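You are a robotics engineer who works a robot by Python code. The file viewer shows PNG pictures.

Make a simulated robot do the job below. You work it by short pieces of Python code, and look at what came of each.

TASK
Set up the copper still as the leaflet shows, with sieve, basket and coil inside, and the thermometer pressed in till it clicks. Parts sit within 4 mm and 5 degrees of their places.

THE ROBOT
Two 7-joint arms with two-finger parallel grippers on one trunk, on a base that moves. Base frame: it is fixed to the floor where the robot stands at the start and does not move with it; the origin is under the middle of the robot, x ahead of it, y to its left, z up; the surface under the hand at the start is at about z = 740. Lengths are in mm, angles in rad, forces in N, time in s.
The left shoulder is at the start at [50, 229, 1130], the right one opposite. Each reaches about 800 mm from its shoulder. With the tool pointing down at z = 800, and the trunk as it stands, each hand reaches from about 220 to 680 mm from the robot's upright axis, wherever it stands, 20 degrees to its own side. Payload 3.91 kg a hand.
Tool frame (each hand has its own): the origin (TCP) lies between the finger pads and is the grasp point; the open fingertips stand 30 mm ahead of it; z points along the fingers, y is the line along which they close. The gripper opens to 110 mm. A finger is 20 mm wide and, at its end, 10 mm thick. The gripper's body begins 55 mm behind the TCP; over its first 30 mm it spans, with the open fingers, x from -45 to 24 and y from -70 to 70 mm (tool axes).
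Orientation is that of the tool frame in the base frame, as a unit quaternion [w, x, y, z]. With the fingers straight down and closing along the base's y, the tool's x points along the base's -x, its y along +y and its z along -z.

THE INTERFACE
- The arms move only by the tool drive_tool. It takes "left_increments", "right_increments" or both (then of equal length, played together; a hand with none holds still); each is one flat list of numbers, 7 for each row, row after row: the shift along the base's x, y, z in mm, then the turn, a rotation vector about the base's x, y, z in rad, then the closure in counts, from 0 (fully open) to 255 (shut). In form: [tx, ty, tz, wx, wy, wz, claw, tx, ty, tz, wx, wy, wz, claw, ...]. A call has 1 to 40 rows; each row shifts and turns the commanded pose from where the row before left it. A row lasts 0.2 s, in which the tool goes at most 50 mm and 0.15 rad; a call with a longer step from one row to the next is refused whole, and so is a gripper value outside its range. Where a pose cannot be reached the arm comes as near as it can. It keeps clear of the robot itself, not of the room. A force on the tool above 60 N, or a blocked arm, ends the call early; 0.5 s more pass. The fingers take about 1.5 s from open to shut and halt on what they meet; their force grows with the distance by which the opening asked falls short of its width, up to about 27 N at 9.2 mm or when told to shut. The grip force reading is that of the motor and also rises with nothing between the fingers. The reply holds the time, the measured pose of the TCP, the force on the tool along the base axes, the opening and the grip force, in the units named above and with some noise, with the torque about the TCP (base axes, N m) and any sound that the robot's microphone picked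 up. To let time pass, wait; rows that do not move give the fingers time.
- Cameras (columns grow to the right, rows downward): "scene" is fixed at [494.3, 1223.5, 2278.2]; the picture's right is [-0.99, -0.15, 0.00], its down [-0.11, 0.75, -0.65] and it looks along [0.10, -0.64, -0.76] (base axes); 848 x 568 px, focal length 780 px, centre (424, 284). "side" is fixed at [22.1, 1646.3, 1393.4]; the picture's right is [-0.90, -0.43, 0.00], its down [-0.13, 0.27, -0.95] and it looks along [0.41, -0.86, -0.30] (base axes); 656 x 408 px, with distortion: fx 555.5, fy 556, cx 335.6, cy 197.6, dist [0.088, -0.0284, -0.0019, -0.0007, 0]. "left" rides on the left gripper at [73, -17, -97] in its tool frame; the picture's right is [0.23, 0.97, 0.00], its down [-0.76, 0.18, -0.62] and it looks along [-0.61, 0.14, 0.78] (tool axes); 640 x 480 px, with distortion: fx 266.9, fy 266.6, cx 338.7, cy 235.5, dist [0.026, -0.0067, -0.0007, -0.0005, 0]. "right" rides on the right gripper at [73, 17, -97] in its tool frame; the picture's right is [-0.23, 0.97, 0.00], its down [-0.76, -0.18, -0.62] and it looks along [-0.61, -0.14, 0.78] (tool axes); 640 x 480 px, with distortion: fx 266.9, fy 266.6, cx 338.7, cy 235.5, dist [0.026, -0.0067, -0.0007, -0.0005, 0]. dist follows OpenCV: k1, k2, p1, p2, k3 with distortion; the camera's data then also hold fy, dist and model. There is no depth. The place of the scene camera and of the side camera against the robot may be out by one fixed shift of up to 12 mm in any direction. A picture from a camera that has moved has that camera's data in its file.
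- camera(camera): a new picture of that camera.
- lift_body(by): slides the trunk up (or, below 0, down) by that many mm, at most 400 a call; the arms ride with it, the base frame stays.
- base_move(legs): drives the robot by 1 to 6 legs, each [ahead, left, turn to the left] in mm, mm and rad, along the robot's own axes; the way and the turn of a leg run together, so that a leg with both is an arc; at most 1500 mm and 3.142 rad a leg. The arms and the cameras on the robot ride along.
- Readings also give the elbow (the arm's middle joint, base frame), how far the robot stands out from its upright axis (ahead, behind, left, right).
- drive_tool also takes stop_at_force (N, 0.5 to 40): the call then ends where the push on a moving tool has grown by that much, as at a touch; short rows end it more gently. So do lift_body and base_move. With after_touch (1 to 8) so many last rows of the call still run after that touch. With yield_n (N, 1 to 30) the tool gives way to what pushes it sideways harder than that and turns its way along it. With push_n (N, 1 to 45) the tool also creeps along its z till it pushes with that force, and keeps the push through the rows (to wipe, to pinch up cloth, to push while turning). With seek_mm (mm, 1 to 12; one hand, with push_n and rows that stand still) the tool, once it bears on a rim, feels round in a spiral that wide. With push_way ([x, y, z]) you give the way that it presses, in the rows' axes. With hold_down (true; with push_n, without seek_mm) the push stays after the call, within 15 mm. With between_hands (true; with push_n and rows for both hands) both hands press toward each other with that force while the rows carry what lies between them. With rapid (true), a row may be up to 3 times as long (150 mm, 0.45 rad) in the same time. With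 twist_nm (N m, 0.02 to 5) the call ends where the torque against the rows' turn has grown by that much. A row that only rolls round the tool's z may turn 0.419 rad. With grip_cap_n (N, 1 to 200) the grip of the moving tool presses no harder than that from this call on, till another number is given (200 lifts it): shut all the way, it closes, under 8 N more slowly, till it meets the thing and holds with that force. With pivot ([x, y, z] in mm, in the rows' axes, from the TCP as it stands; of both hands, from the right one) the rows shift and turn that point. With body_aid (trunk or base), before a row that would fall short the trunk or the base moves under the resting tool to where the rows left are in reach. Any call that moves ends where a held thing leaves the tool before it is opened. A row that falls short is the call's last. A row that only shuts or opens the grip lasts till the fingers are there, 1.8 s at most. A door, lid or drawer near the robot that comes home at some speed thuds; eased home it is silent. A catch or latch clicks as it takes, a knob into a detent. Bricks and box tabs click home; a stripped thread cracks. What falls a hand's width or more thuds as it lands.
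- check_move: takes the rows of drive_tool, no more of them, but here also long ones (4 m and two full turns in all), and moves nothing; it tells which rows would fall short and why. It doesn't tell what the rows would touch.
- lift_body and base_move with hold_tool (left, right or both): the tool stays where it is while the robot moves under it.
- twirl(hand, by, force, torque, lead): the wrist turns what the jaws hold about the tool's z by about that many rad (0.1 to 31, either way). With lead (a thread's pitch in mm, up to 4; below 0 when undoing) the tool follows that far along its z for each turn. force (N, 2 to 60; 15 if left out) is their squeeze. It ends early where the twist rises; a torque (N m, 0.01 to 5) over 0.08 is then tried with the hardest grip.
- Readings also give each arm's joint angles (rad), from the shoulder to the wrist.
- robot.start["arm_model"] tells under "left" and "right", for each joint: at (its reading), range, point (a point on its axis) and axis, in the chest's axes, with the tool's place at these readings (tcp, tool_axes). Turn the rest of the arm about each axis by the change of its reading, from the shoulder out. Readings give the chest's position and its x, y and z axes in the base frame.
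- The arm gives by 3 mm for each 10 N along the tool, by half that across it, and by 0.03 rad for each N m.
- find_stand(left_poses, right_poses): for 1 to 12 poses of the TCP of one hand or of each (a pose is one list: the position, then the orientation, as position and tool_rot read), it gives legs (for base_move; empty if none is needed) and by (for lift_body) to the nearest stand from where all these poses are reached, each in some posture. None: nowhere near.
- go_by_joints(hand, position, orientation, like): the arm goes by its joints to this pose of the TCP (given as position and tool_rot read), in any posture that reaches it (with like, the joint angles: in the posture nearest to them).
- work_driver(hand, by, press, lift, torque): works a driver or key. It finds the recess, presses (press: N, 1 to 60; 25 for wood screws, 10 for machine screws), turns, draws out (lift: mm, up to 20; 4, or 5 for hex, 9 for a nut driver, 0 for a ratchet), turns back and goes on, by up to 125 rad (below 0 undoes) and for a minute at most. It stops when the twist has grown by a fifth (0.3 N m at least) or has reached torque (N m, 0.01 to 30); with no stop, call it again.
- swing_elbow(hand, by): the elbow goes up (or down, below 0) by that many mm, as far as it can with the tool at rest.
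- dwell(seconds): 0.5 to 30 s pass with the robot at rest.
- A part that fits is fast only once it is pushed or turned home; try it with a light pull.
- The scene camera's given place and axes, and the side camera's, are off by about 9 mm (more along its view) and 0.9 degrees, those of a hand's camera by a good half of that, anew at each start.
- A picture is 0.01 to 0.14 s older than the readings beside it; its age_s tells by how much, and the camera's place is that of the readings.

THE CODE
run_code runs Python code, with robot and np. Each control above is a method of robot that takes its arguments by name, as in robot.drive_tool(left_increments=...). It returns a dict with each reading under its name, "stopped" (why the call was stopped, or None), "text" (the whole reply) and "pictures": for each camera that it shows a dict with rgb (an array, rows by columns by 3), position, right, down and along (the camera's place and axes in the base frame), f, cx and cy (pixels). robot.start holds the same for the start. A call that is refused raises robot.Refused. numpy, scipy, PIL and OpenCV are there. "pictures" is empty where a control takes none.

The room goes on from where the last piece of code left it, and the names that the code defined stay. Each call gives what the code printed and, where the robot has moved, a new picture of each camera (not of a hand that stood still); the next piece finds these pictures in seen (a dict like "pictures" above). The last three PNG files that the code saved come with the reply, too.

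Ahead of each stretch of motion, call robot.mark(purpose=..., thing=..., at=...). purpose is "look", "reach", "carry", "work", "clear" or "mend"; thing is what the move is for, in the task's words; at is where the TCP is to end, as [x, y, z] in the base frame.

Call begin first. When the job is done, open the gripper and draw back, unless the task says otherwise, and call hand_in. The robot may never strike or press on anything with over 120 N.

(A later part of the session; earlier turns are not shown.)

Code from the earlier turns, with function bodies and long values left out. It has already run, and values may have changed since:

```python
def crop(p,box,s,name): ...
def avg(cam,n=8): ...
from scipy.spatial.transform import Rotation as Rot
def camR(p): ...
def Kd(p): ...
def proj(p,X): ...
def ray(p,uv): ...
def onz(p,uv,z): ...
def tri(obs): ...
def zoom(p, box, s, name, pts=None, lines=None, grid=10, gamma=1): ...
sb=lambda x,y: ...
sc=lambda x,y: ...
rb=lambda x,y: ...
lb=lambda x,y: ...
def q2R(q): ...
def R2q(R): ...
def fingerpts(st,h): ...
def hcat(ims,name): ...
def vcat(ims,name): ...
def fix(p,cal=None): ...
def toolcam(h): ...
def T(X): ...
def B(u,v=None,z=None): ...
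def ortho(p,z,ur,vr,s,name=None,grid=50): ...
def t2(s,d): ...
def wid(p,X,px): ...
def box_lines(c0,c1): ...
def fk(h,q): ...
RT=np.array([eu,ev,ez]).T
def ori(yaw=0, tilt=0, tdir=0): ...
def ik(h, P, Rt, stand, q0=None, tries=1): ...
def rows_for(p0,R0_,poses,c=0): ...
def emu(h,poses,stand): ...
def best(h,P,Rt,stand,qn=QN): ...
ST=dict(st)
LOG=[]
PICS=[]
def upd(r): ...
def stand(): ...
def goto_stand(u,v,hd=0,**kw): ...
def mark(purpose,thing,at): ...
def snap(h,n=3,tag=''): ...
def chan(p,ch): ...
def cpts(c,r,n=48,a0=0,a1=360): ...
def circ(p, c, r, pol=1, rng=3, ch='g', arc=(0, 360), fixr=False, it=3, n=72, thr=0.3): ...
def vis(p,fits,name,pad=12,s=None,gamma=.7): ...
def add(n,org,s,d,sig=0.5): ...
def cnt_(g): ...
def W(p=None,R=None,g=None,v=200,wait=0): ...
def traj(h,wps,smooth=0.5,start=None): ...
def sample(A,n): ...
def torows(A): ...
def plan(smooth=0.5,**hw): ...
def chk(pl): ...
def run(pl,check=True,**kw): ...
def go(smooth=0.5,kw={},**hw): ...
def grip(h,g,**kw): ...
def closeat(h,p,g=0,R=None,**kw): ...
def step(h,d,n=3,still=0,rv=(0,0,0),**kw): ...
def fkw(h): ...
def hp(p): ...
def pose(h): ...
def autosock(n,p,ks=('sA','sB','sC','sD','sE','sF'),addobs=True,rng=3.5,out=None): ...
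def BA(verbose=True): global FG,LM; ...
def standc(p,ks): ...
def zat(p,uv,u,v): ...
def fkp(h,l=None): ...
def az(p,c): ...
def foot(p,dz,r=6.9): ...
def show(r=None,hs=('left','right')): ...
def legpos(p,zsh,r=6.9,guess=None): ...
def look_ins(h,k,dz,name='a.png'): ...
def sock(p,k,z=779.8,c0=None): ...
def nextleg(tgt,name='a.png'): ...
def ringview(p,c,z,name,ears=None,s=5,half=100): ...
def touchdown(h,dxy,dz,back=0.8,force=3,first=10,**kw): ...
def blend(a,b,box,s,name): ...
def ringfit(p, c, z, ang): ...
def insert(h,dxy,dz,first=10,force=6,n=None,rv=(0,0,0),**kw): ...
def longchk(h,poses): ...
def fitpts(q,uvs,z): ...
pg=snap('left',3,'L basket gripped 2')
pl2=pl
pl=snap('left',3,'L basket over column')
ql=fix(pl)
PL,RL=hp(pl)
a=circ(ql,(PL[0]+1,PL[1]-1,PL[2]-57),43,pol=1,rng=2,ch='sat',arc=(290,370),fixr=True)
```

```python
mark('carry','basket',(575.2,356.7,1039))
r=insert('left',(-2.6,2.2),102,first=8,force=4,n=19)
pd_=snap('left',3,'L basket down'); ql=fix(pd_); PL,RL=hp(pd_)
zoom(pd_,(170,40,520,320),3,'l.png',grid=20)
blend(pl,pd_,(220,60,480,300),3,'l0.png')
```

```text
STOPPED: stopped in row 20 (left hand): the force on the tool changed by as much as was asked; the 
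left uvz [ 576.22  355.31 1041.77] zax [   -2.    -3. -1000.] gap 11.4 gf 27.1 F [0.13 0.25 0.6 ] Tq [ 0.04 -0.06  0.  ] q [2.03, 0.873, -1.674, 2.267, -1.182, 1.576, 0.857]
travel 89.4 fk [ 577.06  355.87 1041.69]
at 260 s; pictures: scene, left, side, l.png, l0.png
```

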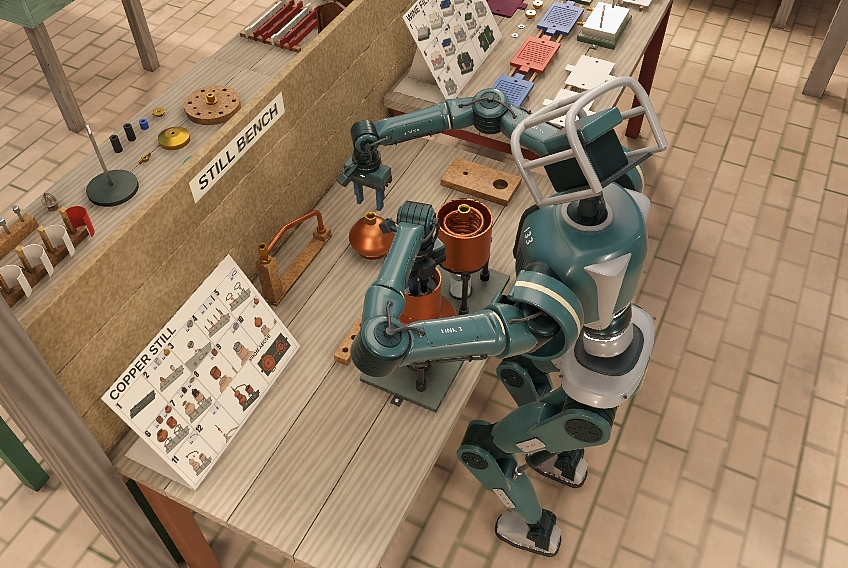

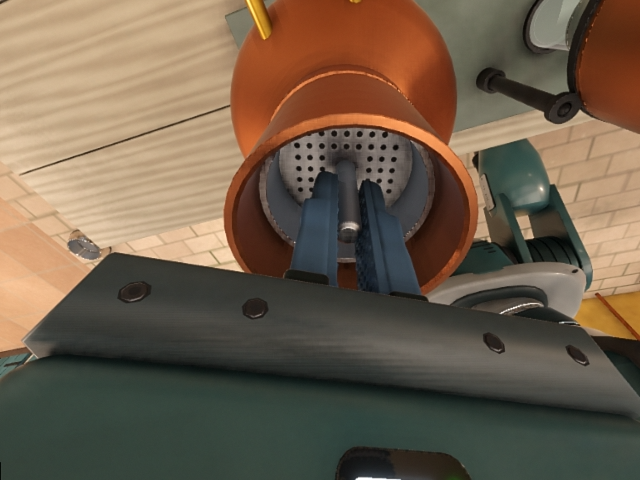

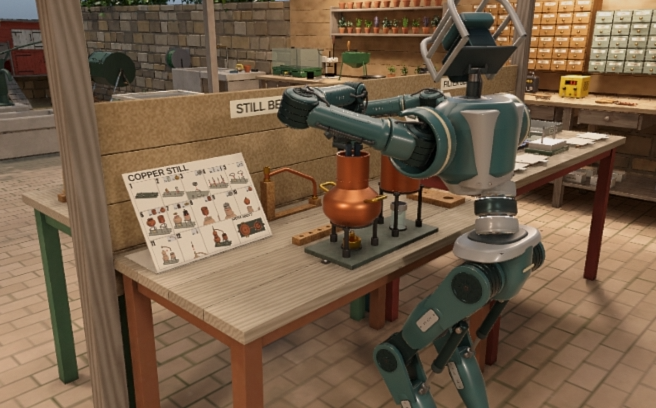

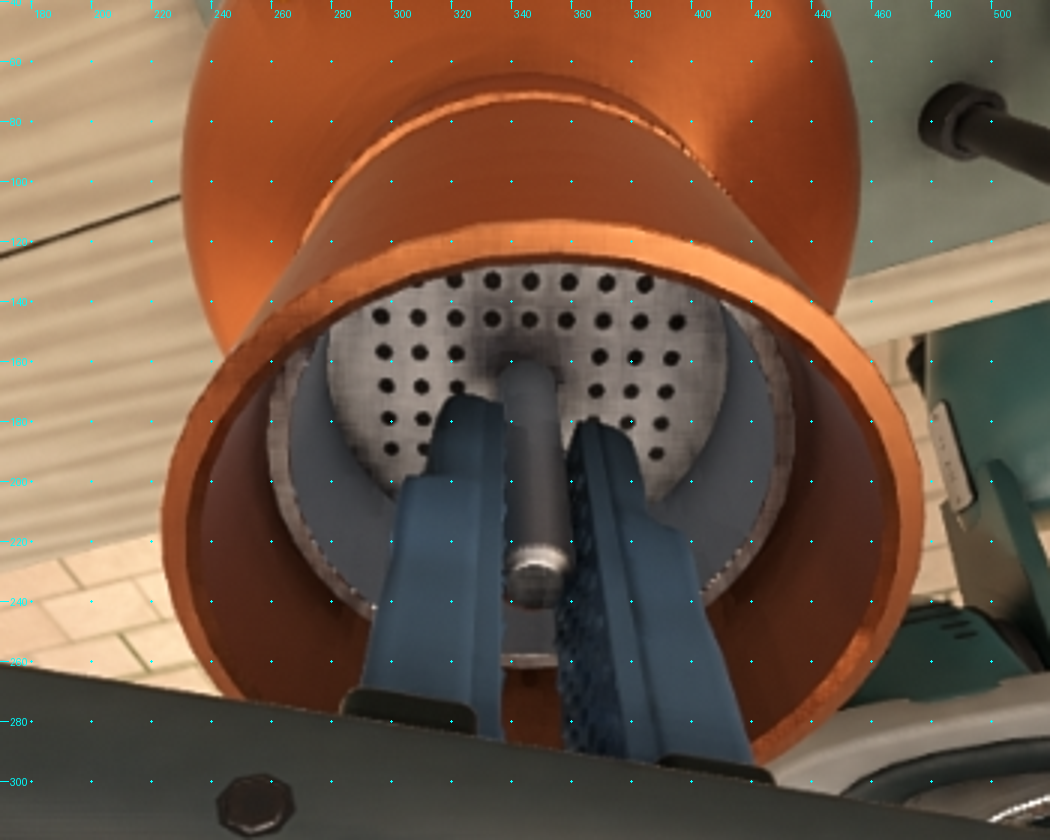

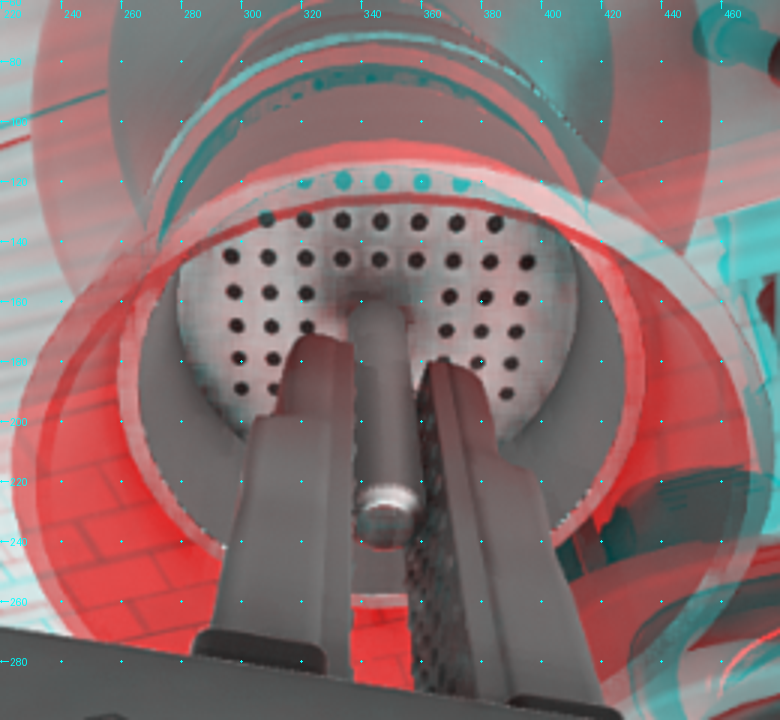

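```python
p63=[x for x in PICS if x['tag'].startswith('R63')][0]; q63=fix(p63); P63=hp(p63)[0]
for dz in (79,70,66,62,58): 
    e=T(onz(q63,[340,220.5],P63[2]-dz)); e2=T(onz(q63,[340,228],P63[2]-dz)); print(dz,round(np.linalg.norm(e[:2]-P63[:2]-[.3,.4]),1),round(np.linalg.norm(e2[:2]-P63[:2]-[.3,.4]),1))
for st_ in ((259.6,191.5,32,1130),(259.6,191.5,40,1130),(259.6,191.5,45,1130),(259.6,240,35,1130),(259.6,270,32,1130),(259.6,240,40,1130)):
    print(st_)
    for nm,P_,yw in (('head',(859,65,873),-90),('headput',(578,354,1180),-120),('pipe',(1002,272,918),-90),('pipeup',(1002,272,965),-90),('pipeput',(578,293,1205),-90),('therm',(747,157,850),-120),('thermput',(578,354,1330),-120)):
        e,qq,el=best('right',P_,ori(yw),st_); print('   ',nm,e,np.round(qq,2),el)
```

```text
79 50.5 57.8
70 44.2 51.1
66 41.4 48.2
62 38.6 45.2
58 35.8 42.2
(259.6, 191.5, 32, 1130)
    head 0.0 [ 1.34  1.27 -1.5   1.65 -1.65  1.43 -0.62] [ 669. -164. 1106.]
    headput 0.0 [ 2.33  0.35 -1.68  1.68 -0.85  1.65  0.83] [ 655.   66. 1333.]
    pipe 13.6 [ 1.53  0.22 -1.49  0.13 -1.65  1.49 -1.1 ] [ 709.  146. 1119.]
    pipeup 13.7 [ 1.61  0.22 -1.49  0.13 -1.65  1.57 -1.1 ] [ 709.  146. 1142.]
    pipeput 0.0 [ 2.4   0.52 -1.64  1.81 -0.79  1.73  0.32] [ 657.    9. 1334.]
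    therm 0.0 [ 1.32  1.14 -1.58  2.01 -1.76  1.4   0.39] [ 689. -133. 1094.]
    thermput 0.0 [ 2.57  0.18 -1.74  1.15 -0.65  1.97  0.59] [ 585.   84. 1388.]
(259.6, 191.5, 40, 1130)
    head 0.0 [ 1.    1.5  -1.18  1.76 -1.64  1.4  -0.62] [ 671. -164. 1115.]
    headput 0.0 [ 2.34  0.5  -1.69  1.8  -0.86  1.68  0.95] [ 686.   77. 1324.]
    pipe 0.0 [ 1.55  0.56 -1.62  0.51 -1.52  1.52 -0.93] [ 750.  109. 1122.]
    pipeup 0.0 [ 1.64  0.56 -1.67  0.5  -1.49  1.59 -0.93] [ 749.  109. 1147.]
    pipeput 0.0 [ 2.41  0.67 -1.63  1.91 -0.78  1.77  0.44] [ 689.   24. 1321.]
    therm 0.0 [ 1.11  1.37 -1.39  2.12 -1.79  1.39  0.41] [ 695. -134. 1097.]
    thermput 0.0 [ 2.6   0.33 -1.75  1.28 -0.65  1.98  0.72] [ 618.   88. 1385.]
(259.6, 191.5, 45, 1130)
    head 0.0 [ 0.12  1.78 -0.52  1.81 -1.45  1.14 -0.64] [ 680. -143. 1186.]
    headput 0.0 [ 2.36  0.6  -1.68  1.87 -0.86  1.71  1.02] [ 704.   86. 1317.]
    pipe 0.0 [ 1.56  0.78 -1.65  0.74 -1.51  1.51 -0.83] [ 767.   86. 1126.]
    pipeup 0.0 [ 1.67  0.78 -1.7   0.73 -1.48  1.58 -0.84] [ 766.   86. 1150.]
    pipeput 0.0 [ 2.43  0.76 -1.61  1.97 -0.77  1.81  0.52] [ 708.   36. 1310.]
    therm 0.0 [ 0.83  1.51 -1.13  2.18 -1.78  1.34  0.42] [ 697. -131. 1112.]
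    thermput 0.0 [ 2.64  0.41 -1.79  1.36 -0.64  1.99  0.78] [ 634.   92. 1384.]
(259.6, 240, 35, 1130)
    head 0.0 [ 1.09  1.47 -1.26  1.7  -1.64  1.41 -0.73] [ 647. -142. 1112.]
    headput 0.0 [ 2.35  0.55 -1.65  1.88 -0.83  1.69  0.91] [ 676.   74. 1322.]
    pipe 0.0 [ 1.55  0.53 -1.62  0.49 -1.52  1.52 -1.  ] [ 739.  127. 1122.]
    pipeup 0.0 [ 1.64  0.53 -1.66  0.49 -1.49  1.59 -1.  ] [ 739.  127. 1146.]
    pipeput 0.0 [ 2.42  0.72 -1.59  1.97 -0.76  1.79  0.38] [ 674.   19. 1315.]
    therm 0.0 [ 1.09  1.38 -1.37  2.11 -1.78  1.39  0.3 ] [ 662. -125. 1098.]
    thermput 0.0 [ 2.62  0.38 -1.71  1.37 -0.63  1.99  0.69] [ 611.   88. 1384.]
(259.6, 270, 32, 1130)
    head 0.0 [ 1.14  1.44 -1.3   1.65 -1.64  1.42 -0.8 ] [ 632. -127. 1110.]
    headput 0.0 [ 2.36  0.59 -1.63  1.93 -0.82  1.69  0.88] [ 667.   71. 1320.]
    pipe 0.0 [ 1.54  0.5  -1.62  0.45 -1.53  1.52 -1.06] [ 731.  142. 1121.]
    pipeup 0.0 [ 1.63  0.49 -1.65  0.45 -1.5   1.6  -1.06] [ 731.  142. 1146.]
    pipeput 0.0 [ 2.43  0.76 -1.58  2.01 -0.74  1.81  0.34] [ 661.   17. 1310.]
    therm 0.0 [ 1.08  1.39 -1.35  2.09 -1.78  1.39  0.22] [ 640. -118. 1099.]
    thermput 0.0 [ 2.64  0.42 -1.71  1.42 -0.61  1.99  0.66] [ 602.   87. 1384.]
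(259.6, 240, 40, 1130)
    head 0.0 [-0.01  1.75 -0.37  1.76 -1.45  1.17 -0.74] [ 657. -126. 1177.]
    headput 0.0 [ 2.37  0.65 -1.64  1.95 -0.83  1.71  0.98] [ 695.   83. 1314.]
    pipe 0.0 [ 1.56  0.75 -1.65  0.73 -1.51  1.51 -0.9 ] [ 756.  101. 1126.]
    pipeup 0.0 [ 1.67  0.75 -1.7   0.73 -1.48  1.58 -0.9 ] [ 755.  101. 1150.]
    pipeput 0.0 [ 2.43  0.81 -1.57  2.03 -0.74  1.83  0.47] [ 694.   31. 1303.]
    therm 0.0 [ 0.78  1.53 -1.09  2.17 -1.77  1.33  0.31] [ 665. -122. 1115.]
    thermput 0.0 [ 2.67  0.46 -1.77  1.44 -0.61  1.99  0.74] [ 624.   90. 1384.]
at 260 s; pictures: none, as the robot has not moved
```

```python
for st_ in ((259.6,191.5,42,1200),(259.6,191.5,44,1200),(259.6,191.5,44,1230)):
    print(st_)
    for nm,P_,yw in (('head',(859,65,873),-90),('headput',(578,354,1180),-120),('pipe',(1002,272,918),-90),('pipeup',(1002,272,965),-90),('pipeput',(578,293,1205),-90),('therm',(747,157,850),-120),('thermput',(578,354,1330),-120)):
        e,qq,el=best('right',P_,ori(yw),st_); print('   ',nm,e,np.round(qq,2),el)
print([round(x['chest position'][2]) for x in LOG if 'chest position' in x][-60:])
print([(x['time_s'],x['robot x, y, heading']) for i,x in enumerate(LOG) if 'robot x, y, heading' in x and (i==0 or np.abs(np.array(x['robot x, y, heading'])-LOG[i-1].get('robot x, y, heading',[0,0,0])).max()>2)])
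c=snap('scene',3); zoom(c,(440,230,700,568),3,'c.png',grid=0)
s=snap('side',3); zoom(s,(380,160,600,408),4,'s.png',grid=0)
```

```text
(259.6, 191.5, 42, 1200)
    head 0.0 [ 0.75  1.49 -1.13  1.71 -1.69  1.2  -0.62] [ 682. -151. 1175.]
    headput 0.0 [ 2.21  0.58 -1.7   1.98 -0.99  1.57  1.05] [ 715.   87. 1359.]
    pipe 0.0 [ 1.4   0.6  -1.56  0.51 -1.56  1.41 -0.93] [ 752.  112. 1156.]
    pipeup 0.0 [ 1.5   0.65 -1.62  0.59 -1.53  1.48 -0.89] [ 757.  100. 1182.]
    pipeput 0.0 [ 2.29  0.75 -1.64  2.12 -0.91  1.66  0.54] [ 717.   30. 1356.]
    therm 0.0 [ 0.84  1.35 -1.32  2.04 -1.93  1.24  0.42] [ 700. -121. 1145.]
    thermput 0.0 [ 2.49  0.47 -1.7   1.59 -0.74  1.84  0.87] [ 662.   81. 1426.]
(259.6, 191.5, 44, 1200)
    head 0.0 [ 0.59  1.55 -1.02  1.73 -1.66  1.15 -0.62] [ 685. -146. 1187.]
    headput 0.0 [ 2.21  0.62 -1.7   2.01 -1.    1.58  1.08] [ 722.   90. 1356.]
    pipe 0.0 [ 1.4   0.7  -1.57  0.61 -1.56  1.4  -0.89] [ 760.  101. 1158.]
    pipeup 0.0 [ 1.51  0.73 -1.62  0.68 -1.53  1.47 -0.86] [ 763.   91. 1183.]
    pipeput 0.0 [ 2.29  0.79 -1.63  2.14 -0.9   1.68  0.57] [ 724.   34. 1351.]
    therm 0.0 [ 0.76  1.4  -1.26  2.07 -1.93  1.21  0.43] [ 703. -118. 1152.]
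    thermput 0.0 [ 2.5   0.51 -1.7   1.61 -0.74  1.85  0.9 ] [ 670.   85. 1423.]
(259.6, 191.5, 44, 1230)
    head 0.0 [ 0.61  1.5  -1.1   1.68 -1.69  1.09 -0.62] [ 690. -140. 1204.]
    headput 0.0 [ 2.15  0.63 -1.71  2.07 -1.07  1.54  1.11] [ 730.   94. 1370.]
    pipe 0.0 [ 1.34  0.65 -1.54  0.53 -1.57  1.36 -0.93] [ 755.  112. 1171.]
    pipeup 0.0 [ 1.44  0.71 -1.59  0.65 -1.55  1.43 -0.87] [ 762.   96. 1197.]
    pipeput 0.0 [ 2.23  0.81 -1.65  2.21 -0.97  1.62  0.6 ] [ 732.   36. 1368.]
    therm 0.0 [ 0.71  1.35 -1.28  2.01 -1.99  1.15  0.44] [ 705. -112. 1169.]
    thermput 0.0 [ 2.44  0.54 -1.69  1.71 -0.78  1.79  0.94] [ 682.   84. 1440.]
[1131, 1131, 1135, 1135, 1135, 1139, 1139, 1139, 1139, 1140, 1140, 1140, 1140, 1140, 1140, 1139, 1139, 1139, 1139, 1139, 1139, 1136, 1140, 1140, 1140, 1140, 1140, 1140, 1140, 1140, 1132, 1132, 1132, 1129, 1131, 1131, 1131, 1131, 1131, 1131, 1131, 1130, 1130, 1130, 1130, 1130, 1130, 1130, 1130, 1130, 1130, 1130, 1130, 1130, 1130, 1130, 1130, 1130, 1132, 1129]
[(4.8, [-0.9, -1.6, 0.001]), (7.0, [259.5, -72.3, -0.311]), (27.2, [305.9, 102.4, -0.313])]
at 260 s; pictures: c.png, s.png
```

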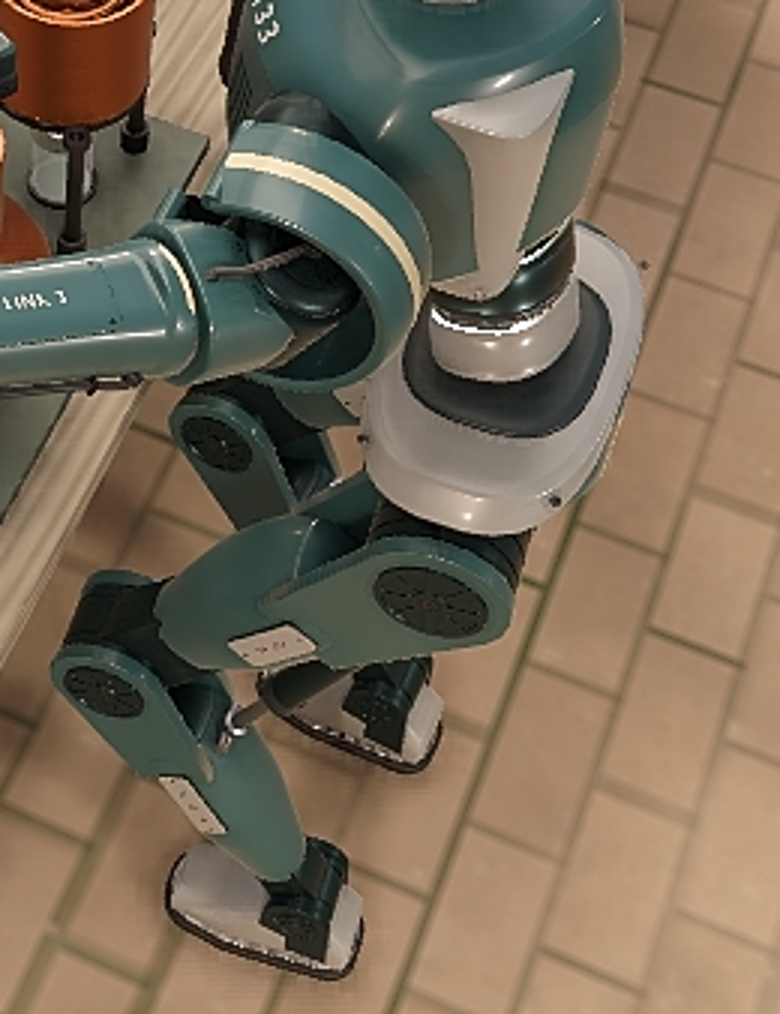

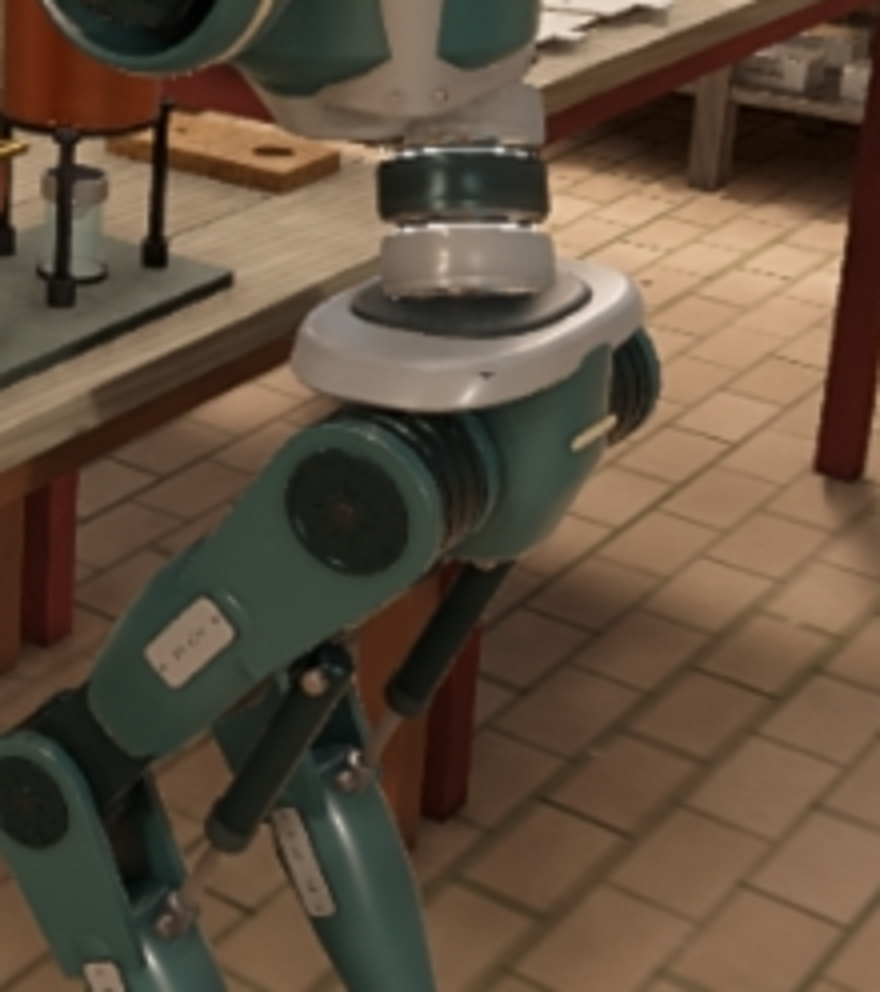

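```python
qc=fix(c); qs=fix(s)
for nm,a_,b_ in (('hip',(583,429.7),(465.8,287.1)),('knee',(473,459),(387.1,360.3)),('bolt',(625,396.3),(501.3,253.3)),('thighplate',(530.5,445),(427.3,320.3))):
    X,res=tri([(qc,a_),(qs,b_)]); X=T(X); rel=X[:2]-[259.6,191.5]; m=rel*[1,-1]; th=np.radians(42)
    print(nm,np.round(X),res,'rel',np.round(rel),'right side after turn u,v',np.round([259.6+m[0]*np.cos(th)-m[1]*np.sin(th),191.5+m[0]*np.sin(th)+m[1]*np.cos(th)]))
print('pelvis front-left corner',T(onz(qc,[440+365/3,230+460/3],800)),T(onz(qc,[440+400/3,230+505/3],800)))
# apron lower edge at the front, from the side camera
for uv in ((380+20/4,160+497/4),(380+250/4,160+385/4)):
    v=ray(qs,uv)[0]; o=T(qs['position']); d=RT.T@v
    for u_ in (445,460,475): t=(u_-o[0])/d[0]; print(u_,np.round(o+t*d),end=' ')
    print()
```

```text
hip [165. 370. 763.] [ 0.1 -0.  -0.1  0. ] rel [-94. 179.] right side after turn u,v [309.  -4.]
knee [411. 375. 437.] [ 0.8 -0.4 -1.   0.2] rel [152. 183.] right side after turn u,v [495. 157.]
bolt [106. 312. 858.] [ 0.1 -0.  -0.1  0. ] rel [-154.  121.] right side after turn u,v [226.  -1.]
thighplate [270. 381. 630.] [ 0.3 -0.1 -0.4  0.1] rel [ 11. 189.] right side after turn u,v [394.  58.]
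pelvis front-left corner [244.76 300.28 800.  ] [208.2  326.61 800.  ]
445 [445. 348. 670.] 460 [460. 328. 659.] 475 [475. 309. 647.] 
445 [445.  33. 666.] 460 [460.   8. 654.] 475 [475. -17. 643.]
at 260 s; pictures: none, as the robot has not moved
```

```python
mark('clear','basket',(576,355,1112))
grip('left',24)
pf=snap('left',3,'L basket free')
r=upd(robot.lift_body(by=70,hold_tool='right')); show(r)
pl=snap('left',3,'L above column'); 
blend(pd_,pf,(200,60,500,300),3,'l0.png')
zoom(pl,(220,40,480,300),4,'l.png',grid=20)
print(T(ST['chest position']))
```

```text
left uvz [ 574.83  355.93 1041.75] zax [   -3.    -2. -1000.] gap 24.2 gf 0.1 F [ 0.51  0.37 -0.4 ] Tq [ 0.    0.   -0.02] q [2.03, 0.873, -1.672, 2.271, -1.182, 1.574, 0.86]
{'left_mean force': [-0.22, -0.25, -0.15], 'right_mean force': [0.18, -0.08, -0.02]}
left uvz [ 574.01  355.32 1111.14] zax [   -4.    -3. -1000.] gap 24.2 gf 0.0 F [ 0.29  0.09 -0.1 ] Tq [-0.01 -0.    0.02] q [2.037, 0.871, -1.672, 2.267, -1.173, 1.578, 0.859]
right uvz [857.24  66.03 934.27] zax [   -0.     2. -1000.] gap 47.4 gf 0.0 F [ 0.92  0.72 -0.5 ] Tq [ 0.03  0.02 -0.01] q [1.581, 0.257, -1.897, 0.937, -1.363, 1.316, -0.911]
[ 259.22  192.91 1197.4 ]
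at 262 s; pictures: scene, left, side, l0.png, l.png
```

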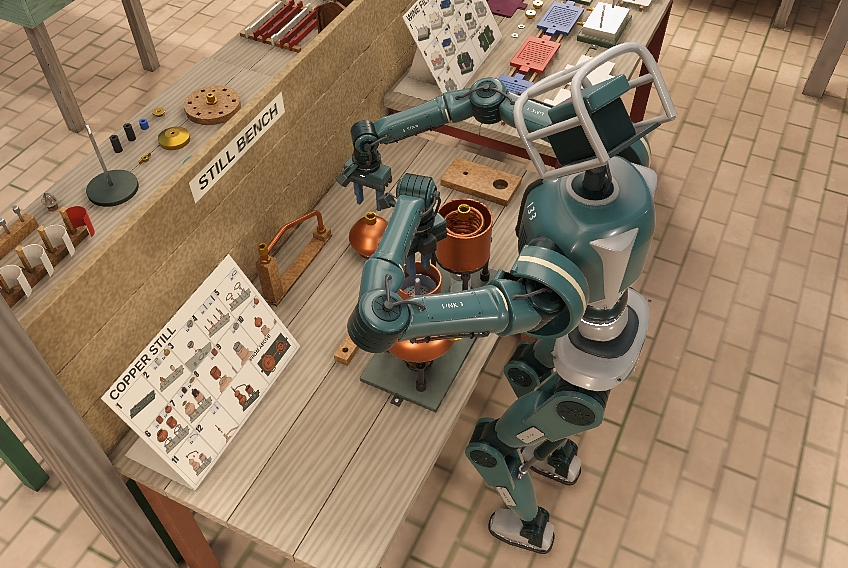

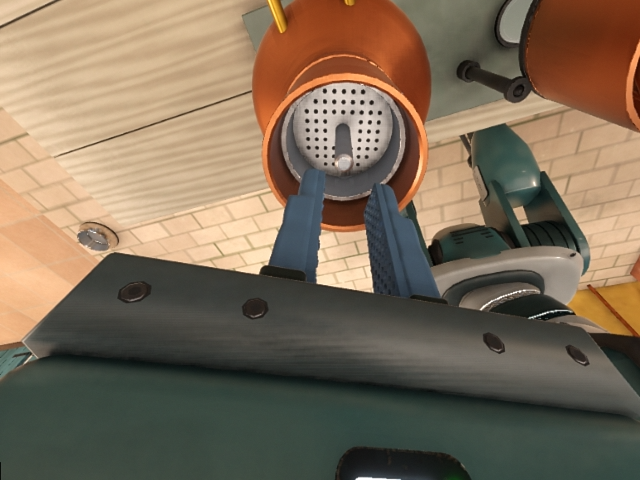

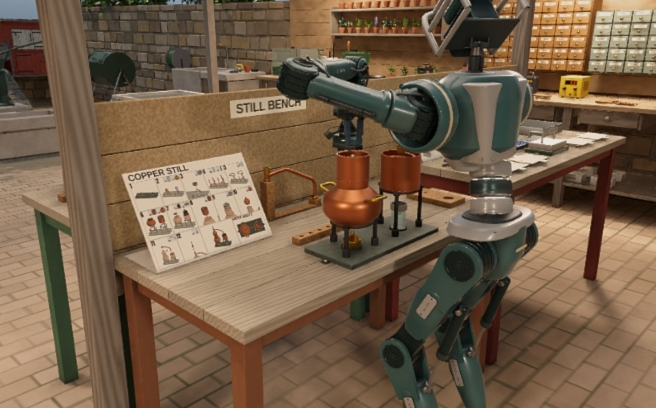

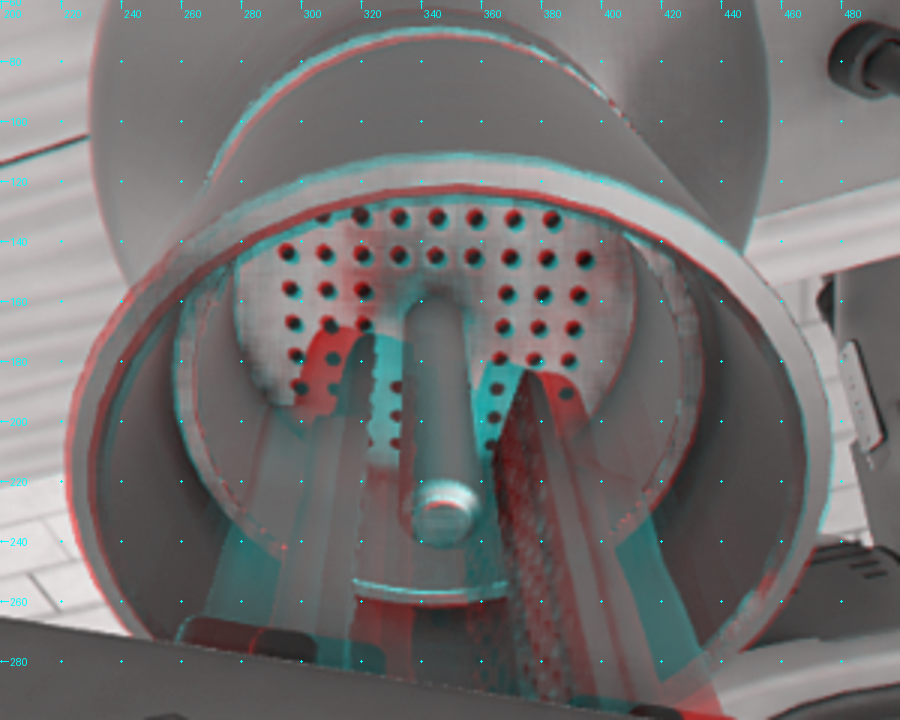

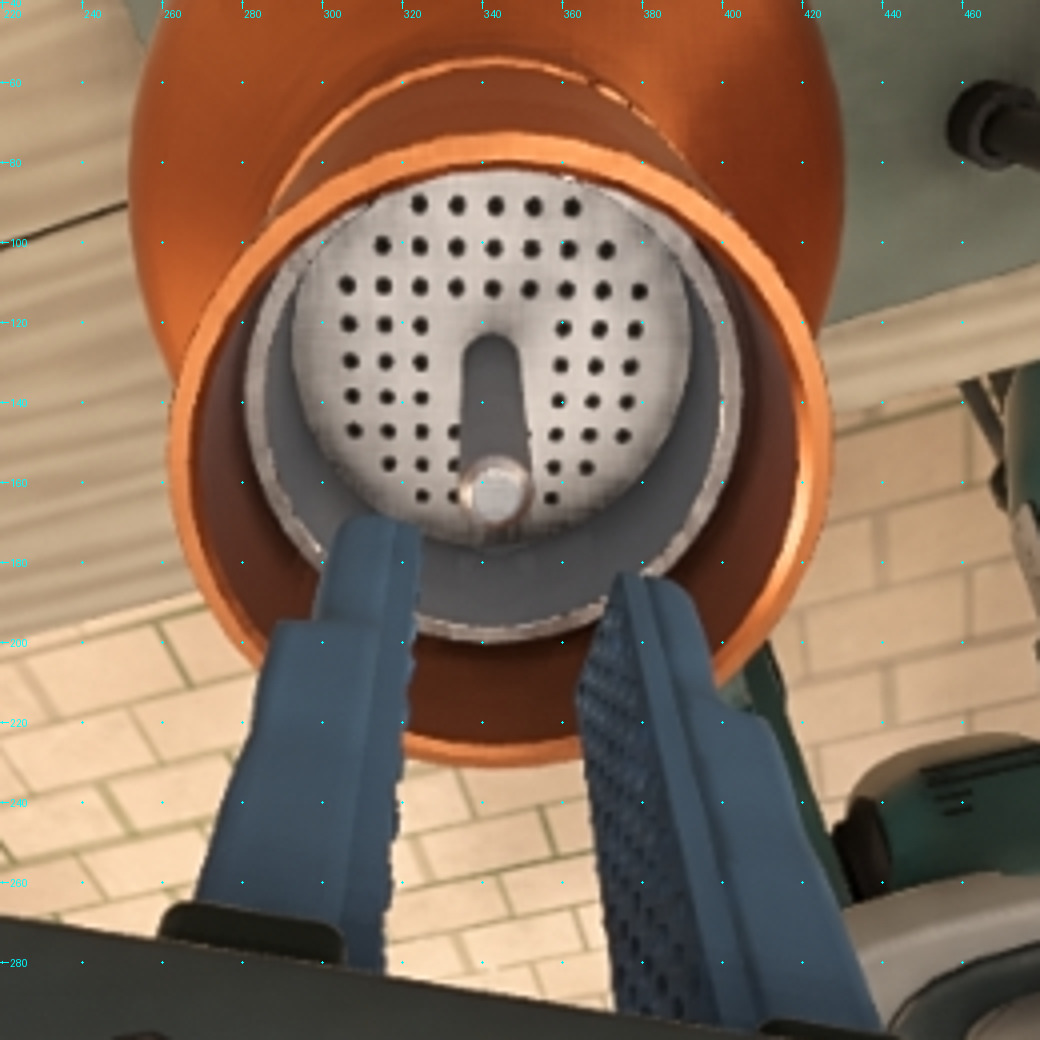

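```python
for z in (1053,1055,1057):
    a=circ(fix(pl),(576.3,355.5,z),49.3,pol=-1,rng=2.5,ch='g',arc=(280,385),fixr=True); print('column',np.round(a['c'],2))
pr0=snap('right',3,'R68 before turn')
mark('reach','onion head',(857,66,935))
r=upd(robot.base_move(legs=[[0,0,float(np.radians(42))]],hold_tool='right')); show(r); print('stand',np.round(stand(),1),T(ST['right_elbow']),T(ST['left_elbow']))
p=snap('right',3,'R69 after turn'); q=fix(p); P=hp(p)[0]
for pp in (pr0,p):
    a=circ(fix(pp),(859.5,65,865),14.3,pol=-1,rng=4,ch='g'); print('head socket',np.round(a['c'],2),round(a['r'],2),round(a['frac'],2),hp(pp)[0])
```

```text
column [ 575.35  354.55 1053.  ]
column [ 575.59  354.63 1055.  ]
column [ 575.85  354.75 1057.  ]
STOPPED: stopped in leg 1: the robot was blocked (the scanner: something stands in the base's way);
left uvz [ 559.78  382.83 1111.95] zax [   -4.    -2. -1000.] gap 24.2 gf 0.0 F [ 0.38  0.44 -1.1 ] Tq [ 0.03 -0.01 -0.01] q [2.037, 0.871, -1.672, 2.267, -1.173, 1.578, 0.859]
right uvz [857.15  66.81 933.81] zax [    1.     4. -1000.] gap 47.4 gf 0.1 F [ 0.19 -0.25 -0.3 ] Tq [-0.02 -0.01  0.01] q [1.604, 0.412, -1.911, 1.089, -1.384, 1.295, -0.836]
{'stops so far': 1}
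stand [ 257.4  188.4    5.  1197.4] [ 630.17 -112.16 1199.7 ] [ 465.44  662.22 1291.  ]
head socket [860.29  64.55 865.  ] 14.3 1.0 [857.24  66.03 934.27]
head socket [860.08  65.13 865.  ] 14.2 0.99 [857.15  66.81 933.81]
at 265 s; pictures: scene, left, side
```

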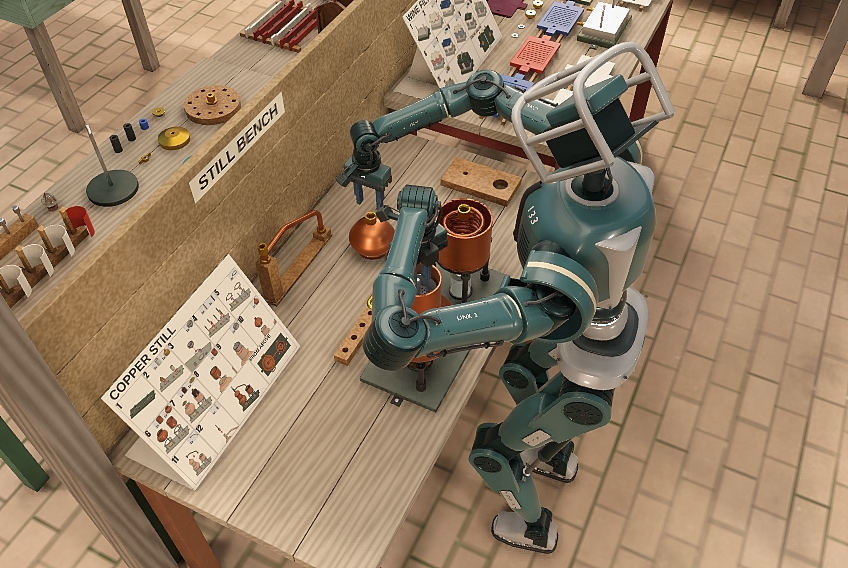

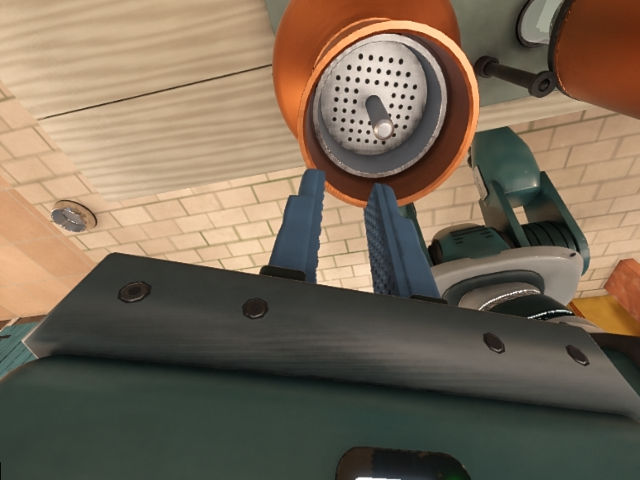

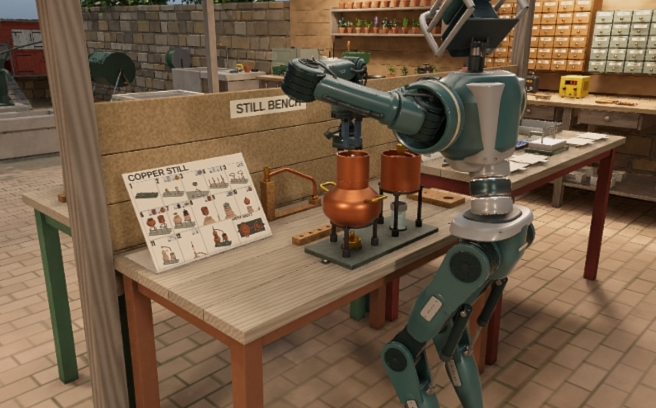

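```python
print(r['text']); print(r['stopped'])
c=snap('scene',3); zoom(c,(400,300,680,568),3.6,'c.png',grid=0,gamma=.8)
s=snap('side',3); zoom(s,(280,200,600,408),3.6,'s.png',grid=0,gamma=.7)
print(robot.start['text'][:2500])
for x in LOG[:8]:
    if x.get('stopped'): print(x['time_s'],x['stopped'])
```

```text
time_s: 264.9
left_position: [650.3, 189.7, 1111.4]
left_tool_rot: [0.001, 0.931, -0.366, -0.001]
left_contact_force: [0.5, 0.3, -1.1]
left_ft_torque: [0.02, -0.02, -0.01]
left_finger_gap: 24.2
left_gripper_force: 0.0
left_joint angles: [2.037, 0.871, -1.672, 2.267, -1.173, 1.578, 0.859]
left_elbow: [646.6, 486.9, 1291.0]
right_position: [837.4, -200.0, 933.1]
right_tool_rot: [-0.001, 0.809, 0.587, 0.002]
right_contact_force: [0.1, -0.3, -0.3]
right_ft_torque: [-0.02, 0.0, 0.01]
right_finger_gap: 47.4
right_gripper_force: 0.1
right_joint angles: [1.604, 0.412, -1.911, 1.089, -1.384, 1.295, -0.836]
right_elbow: [565.1, -300.6, 1199.7]
trunk travel left (down, up): [-417.0, 86.0]
robot x, y, heading: [302.9, 100.1, -0.225]
stands out: [643.0, 295.0, 515.0, 407.0]
chest position: [305.9, 103.8, 1197.4]
chest axes: [[0.9746, -0.2238, 0.0], [0.2238, 0.9746, 0.0], [0.0, 0.0, 1.0]]
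stops so far: 1
stopped in leg 1: the robot was blocked (the scanner: something stands in the base's way); the commanded pose is now the measured one
stopped in leg 1: the robot was blocked (the scanner: something stands in the base's way); the commanded pose is now the measured one
time_s: 0.0
left_position: [497.9, 131.2, 1045.8]
left_tool_rot: [0.0, 0.0, 1.0, 0.0]
left_contact_force: [0.2, -0.3, 0.5]
left_ft_torque: [-0.02, 0.0, 0.01]
left_finger_gap: 110.0
left_gripper_force: 0.0
left_joint angles: [1.838, 0.531, -1.621, 1.51, -1.347, 1.669, -2.155]
left_elbow: [318.5, 370.3, 1201.2]
right_position: [391.5, -279.9, 1073.4]
right_tool_rot: [0.0, 0.0, 1.0, -0.001]
right_contact_force: [0.3, -0.6, -0.2]
right_ft_torque: [0.02, 0.03, -0.01]
right_finger_gap: 110.3
right_gripper_force: 0.0
right_joint angles: [-0.379, 2.339, 0.496, 1.974, -0.911, 1.307, -2.489]
right_elbow: [145.9, -444.1, 1329.7]
trunk travel left (down, up): [-350.0, 153.0]
robot x, y, heading: [-0.9, -1.6, 0.001]
stands out: [546.0, 295.0, 432.0, 520.0]
chest position: [-0.2, 1.3, 1130.0]
chest axes: [[1.0, 0.0, 0.0], [0.0, 1.0, 0.0], [0.0, 0.0, 1.0]]
12.9 stopped in row 9 (right hand): the held thing left the tool; the commanded pose is now the measured one
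at 265 s; pictures: c.png, s.png
```

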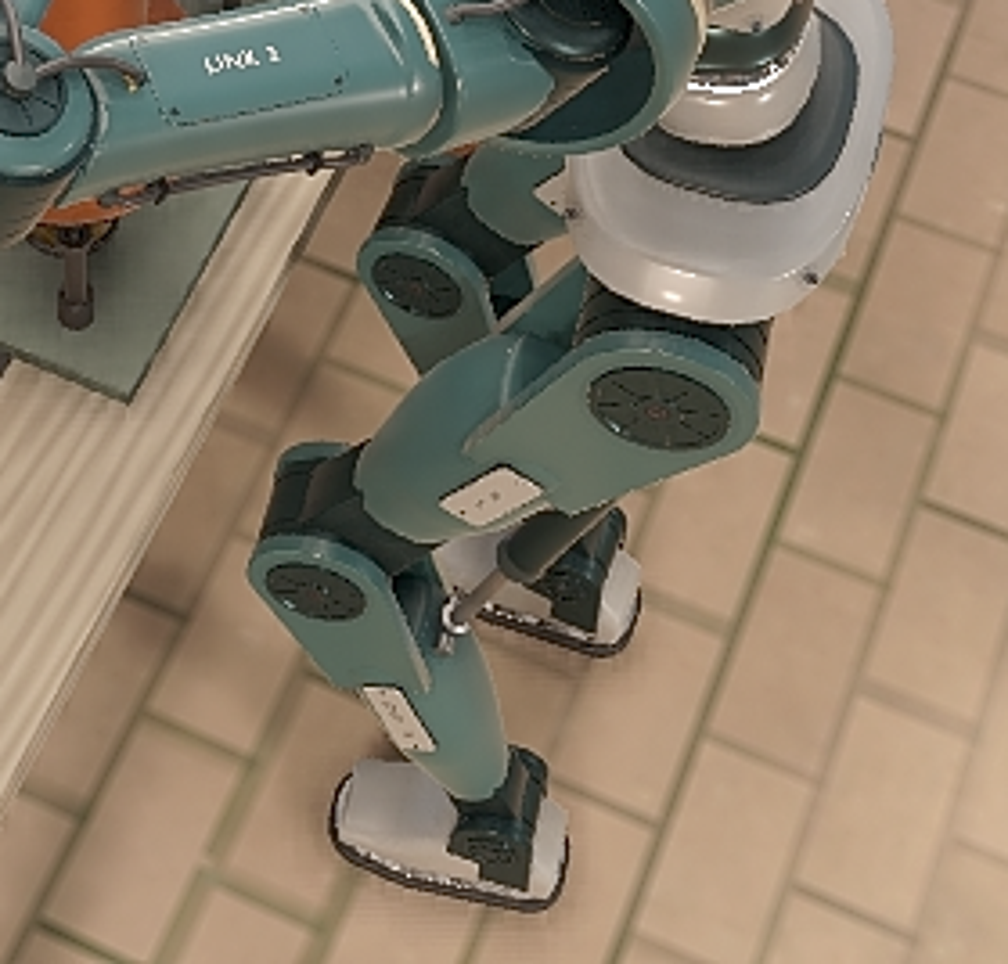

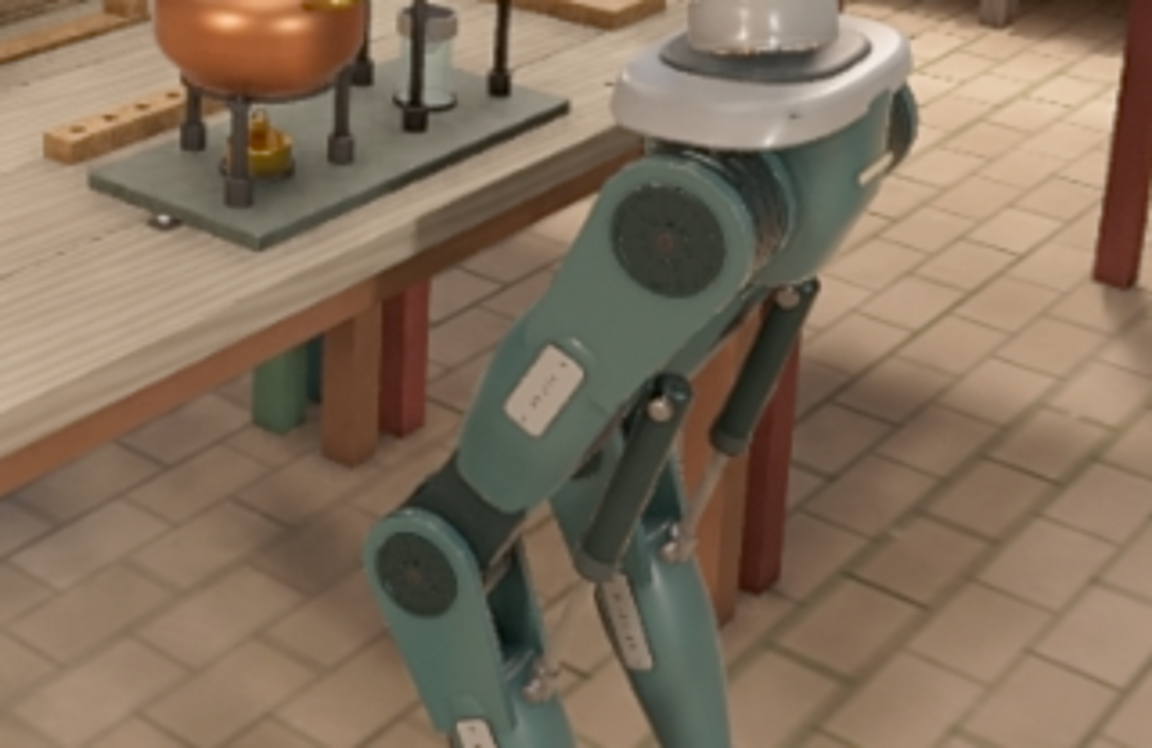

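```python
def frame_zd(z,d):
    z=np.array(z,float); z/=np.linalg.norm(z); x=np.array(d,float)-np.dot(d,z)*z; x/=np.linalg.norm(x); return np.c_[x,np.cross(z,x),z]
def zdir(t,hd): t,hd=np.radians([t,hd]); return np.array([np.sin(t)*np.cos(hd),np.sin(t)*np.sin(hd),-np.cos(t)])
D1=np.array([0,np.cos(np.radians(8)),-np.sin(np.radians(8))])
def cur_stand():
    c=T(ST['chest position']); x=T(np.array(ST['chest axes'][0])*1000); return (c[0],c[1],np.degrees(np.arctan2(x[1],x[0])),c[2])
CS=cur_stand(); print(CS)
for st_ in (CS,(266,300,0,1197),(266,350,0,1197),(266,400,0,1197)):
    print(np.round(st_))
    for hd in (0,10,20,30):
        for t in range(20,60,2):
            Rr=frame_zd(zdir(t,hd),D1); P_=np.array([1002,272,906])-Rr[:,2]*10
            e,qq,el=best('right',P_,Rr,st_)
            if e<0.1 and qq[3]>0.42: print('  hd',hd,'tilt',t,np.round(qq,2),el,'y',np.round(Rr[:,1],2)); break
```

```text
(np.float64(259.1271001655992), np.float64(192.87922635620328), np.float64(4.985650825497769), np.float64(1197.4))
[ 259.  193.    5. 1197.]
  hd 10 tilt 58 [ 1.31 -0.19 -1.93  0.43 -2.46  0.53 -0.28] [ 610.   71. 1114.] y [0.52 0.12 0.85]
  hd 20 tilt 54 [ 1.31 -0.11 -1.77  0.47 -2.24  0.44 -0.63] [ 617.   49. 1114.] y [0.58 0.11 0.81]
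  hd 30 tilt 54 [ 1.28 -0.07 -1.61  0.46 -1.94  0.37 -1.06] [ 618.   35. 1107.] y [0.6  0.11 0.79]
[ 266  300    0 1197]
  hd 0 tilt 42 [ 1.36 -0.13 -1.75  0.43 -2.09  0.75 -0.79] [ 613.  131. 1129.] y [0.74 0.09 0.67]
  hd 10 tilt 40 [ 1.35 -0.08 -1.67  0.46 -1.97  0.71 -0.95] [ 616.  115. 1128.] y [0.76 0.09 0.64]
  hd 20 tilt 40 [ 1.34 -0.03 -1.59  0.47 -1.84  0.67 -1.13] [ 617.  101. 1125.] y [0.77 0.09 0.63]
  hd 30 tilt 42 [ 1.31  0.   -1.5   0.47 -1.69  0.64 -1.35] [ 616.   90. 1118.] y [0.77 0.09 0.64]
[ 266  350    0 1197]
  hd 0 tilt 36 [ 1.37 -0.02 -1.68  0.48 -1.97  0.82 -0.95] [ 619.  147. 1134.] y [0.81 0.08 0.59]
  hd 10 tilt 34 [ 1.36 -0.   -1.6   0.44 -1.85  0.81 -1.12] [ 619.  141. 1133.] y [0.83 0.08 0.56]
  hd 20 tilt 34 [ 1.35  0.02 -1.53  0.42 -1.74  0.79 -1.27] [ 619.  135. 1130.] y [0.83 0.08 0.55]
  hd 30 tilt 38 [ 1.32  0.09 -1.47  0.49 -1.65  0.73 -1.4 ] [ 617.  112. 1122.] y [0.81 0.08 0.58]
[ 266  400    0 1197]
  hd 0 tilt 32 [ 1.38  0.07 -1.63  0.5  -1.89  0.87 -1.08] [ 621.  168. 1137.] y [0.85 0.07 0.53]
  hd 10 tilt 32 [ 1.37  0.12 -1.58  0.52 -1.81  0.84 -1.19] [ 620.  155. 1134.] y [0.85 0.07 0.53]
  hd 20 tilt 32 [ 1.35  0.12 -1.51  0.47 -1.71  0.84 -1.34] [ 619.  152. 1131.] y [0.85 0.07 0.52]
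  hd 30 tilt 34 [ 1.33  0.14 -1.43  0.44 -1.6   0.83 -1.5 ] [ 618.  147. 1126.] y [0.85 0.07 0.52]
at 265 s; pictures: none, as the robot has not moved
```

```python
def emu(st_,P_,Rr):
    A=Rot.from_euler('z',CS[2]-st_[2],degrees=True).as_matrix()
    return A@(np.array(P_,float)-[st_[0],st_[1],st_[3]])+[CS[0],CS[1],CS[3]],A@Rr
def emuchk(st_,poses,left=None):
    out={}
    for h,ps in (('right',poses),('left',left)):
        if ps is None: continue
        p0,R0_=pose(h); rows=[]
        ps=list(ps)+[ps[-1]]*(len(poses)-len(ps))
        for P_,Rr in ps:
            P_,Rr=emu(st_,P_,Rr); rows+=list(RT@(P_-p0))+list(RT@Rot.from_matrix(Rr@R0_.T).as_rotvec())+[0]; p0,R0_=P_,Rr
        out[h+'_increments']=[float(x) for x in rows]
    print(robot.check_move(**out)['text'])
for st_,t,hd in (((266,400,0,1197),32,10),((266,400,0,1197),32,20),((266,370,0,1197),34,15),((266,440,0,1197),30,10)):
    Rr=frame_zd(zdir(t,hd),D1); o=-Rr[:,2]*10
    print(st_,t,hd)
    seq=[((850,st_[1]-130,1050),ori(-90)),(np.array([1002,272,960])+o,Rr),(np.array([1002,272,906])+o,Rr),(np.array([1002,272,960])+o,Rr),(np.array([800,285,1230])+o,Rr),(np.array([578,293,1230])+o,Rr),(np.array([578,293,1190])+o,Rr)]
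    emuchk(st_,seq,[((560,st_[1]+400,950),ori(150))])
    for P_,_ in seq[-2:]:
        e,qq,el=best('right',P_,Rr,st_); print('    ',e,np.round(qq,2),el)
```

```text
(266, 400, 0, 1197) 32 10
every row is in reach
     0.0 [ 2.35  0.74 -1.44  2.33 -1.25  1.57 -0.03] [ 486.  -24. 1369.]
     0.0 [ 2.28  0.75 -1.48  2.43 -1.36  1.52  0.05] [ 497.  -25. 1356.]
(266, 400, 0, 1197) 32 20
every row is in reach
     0.0 [ 2.29  0.81 -1.38  2.35 -1.25  1.52 -0.07] [ 486.  -40. 1350.]
     0.0 [ 2.22  0.82 -1.43  2.45 -1.36  1.47 -0.  ] [ 494.  -43. 1335.]
(266, 370, 0, 1197) 34 15
every row is in reach
     0.0 [ 2.33  0.66 -1.42  2.32 -1.3   1.52  0.03] [ 500.  -34. 1376.]
     0.0 [ 2.27  0.66 -1.47  2.42 -1.41  1.47  0.12] [ 512.  -34. 1363.]
(266, 440, 0, 1197) 30 10
every row is in reach
     0.0 [ 2.33  0.9  -1.42  2.35 -1.21  1.61 -0.15] [ 465.  -19. 1343.]
     0.0 [ 2.26  0.92 -1.46  2.46 -1.31  1.56 -0.08] [ 473.  -23. 1328.]
at 265 s; pictures: scene, side
```

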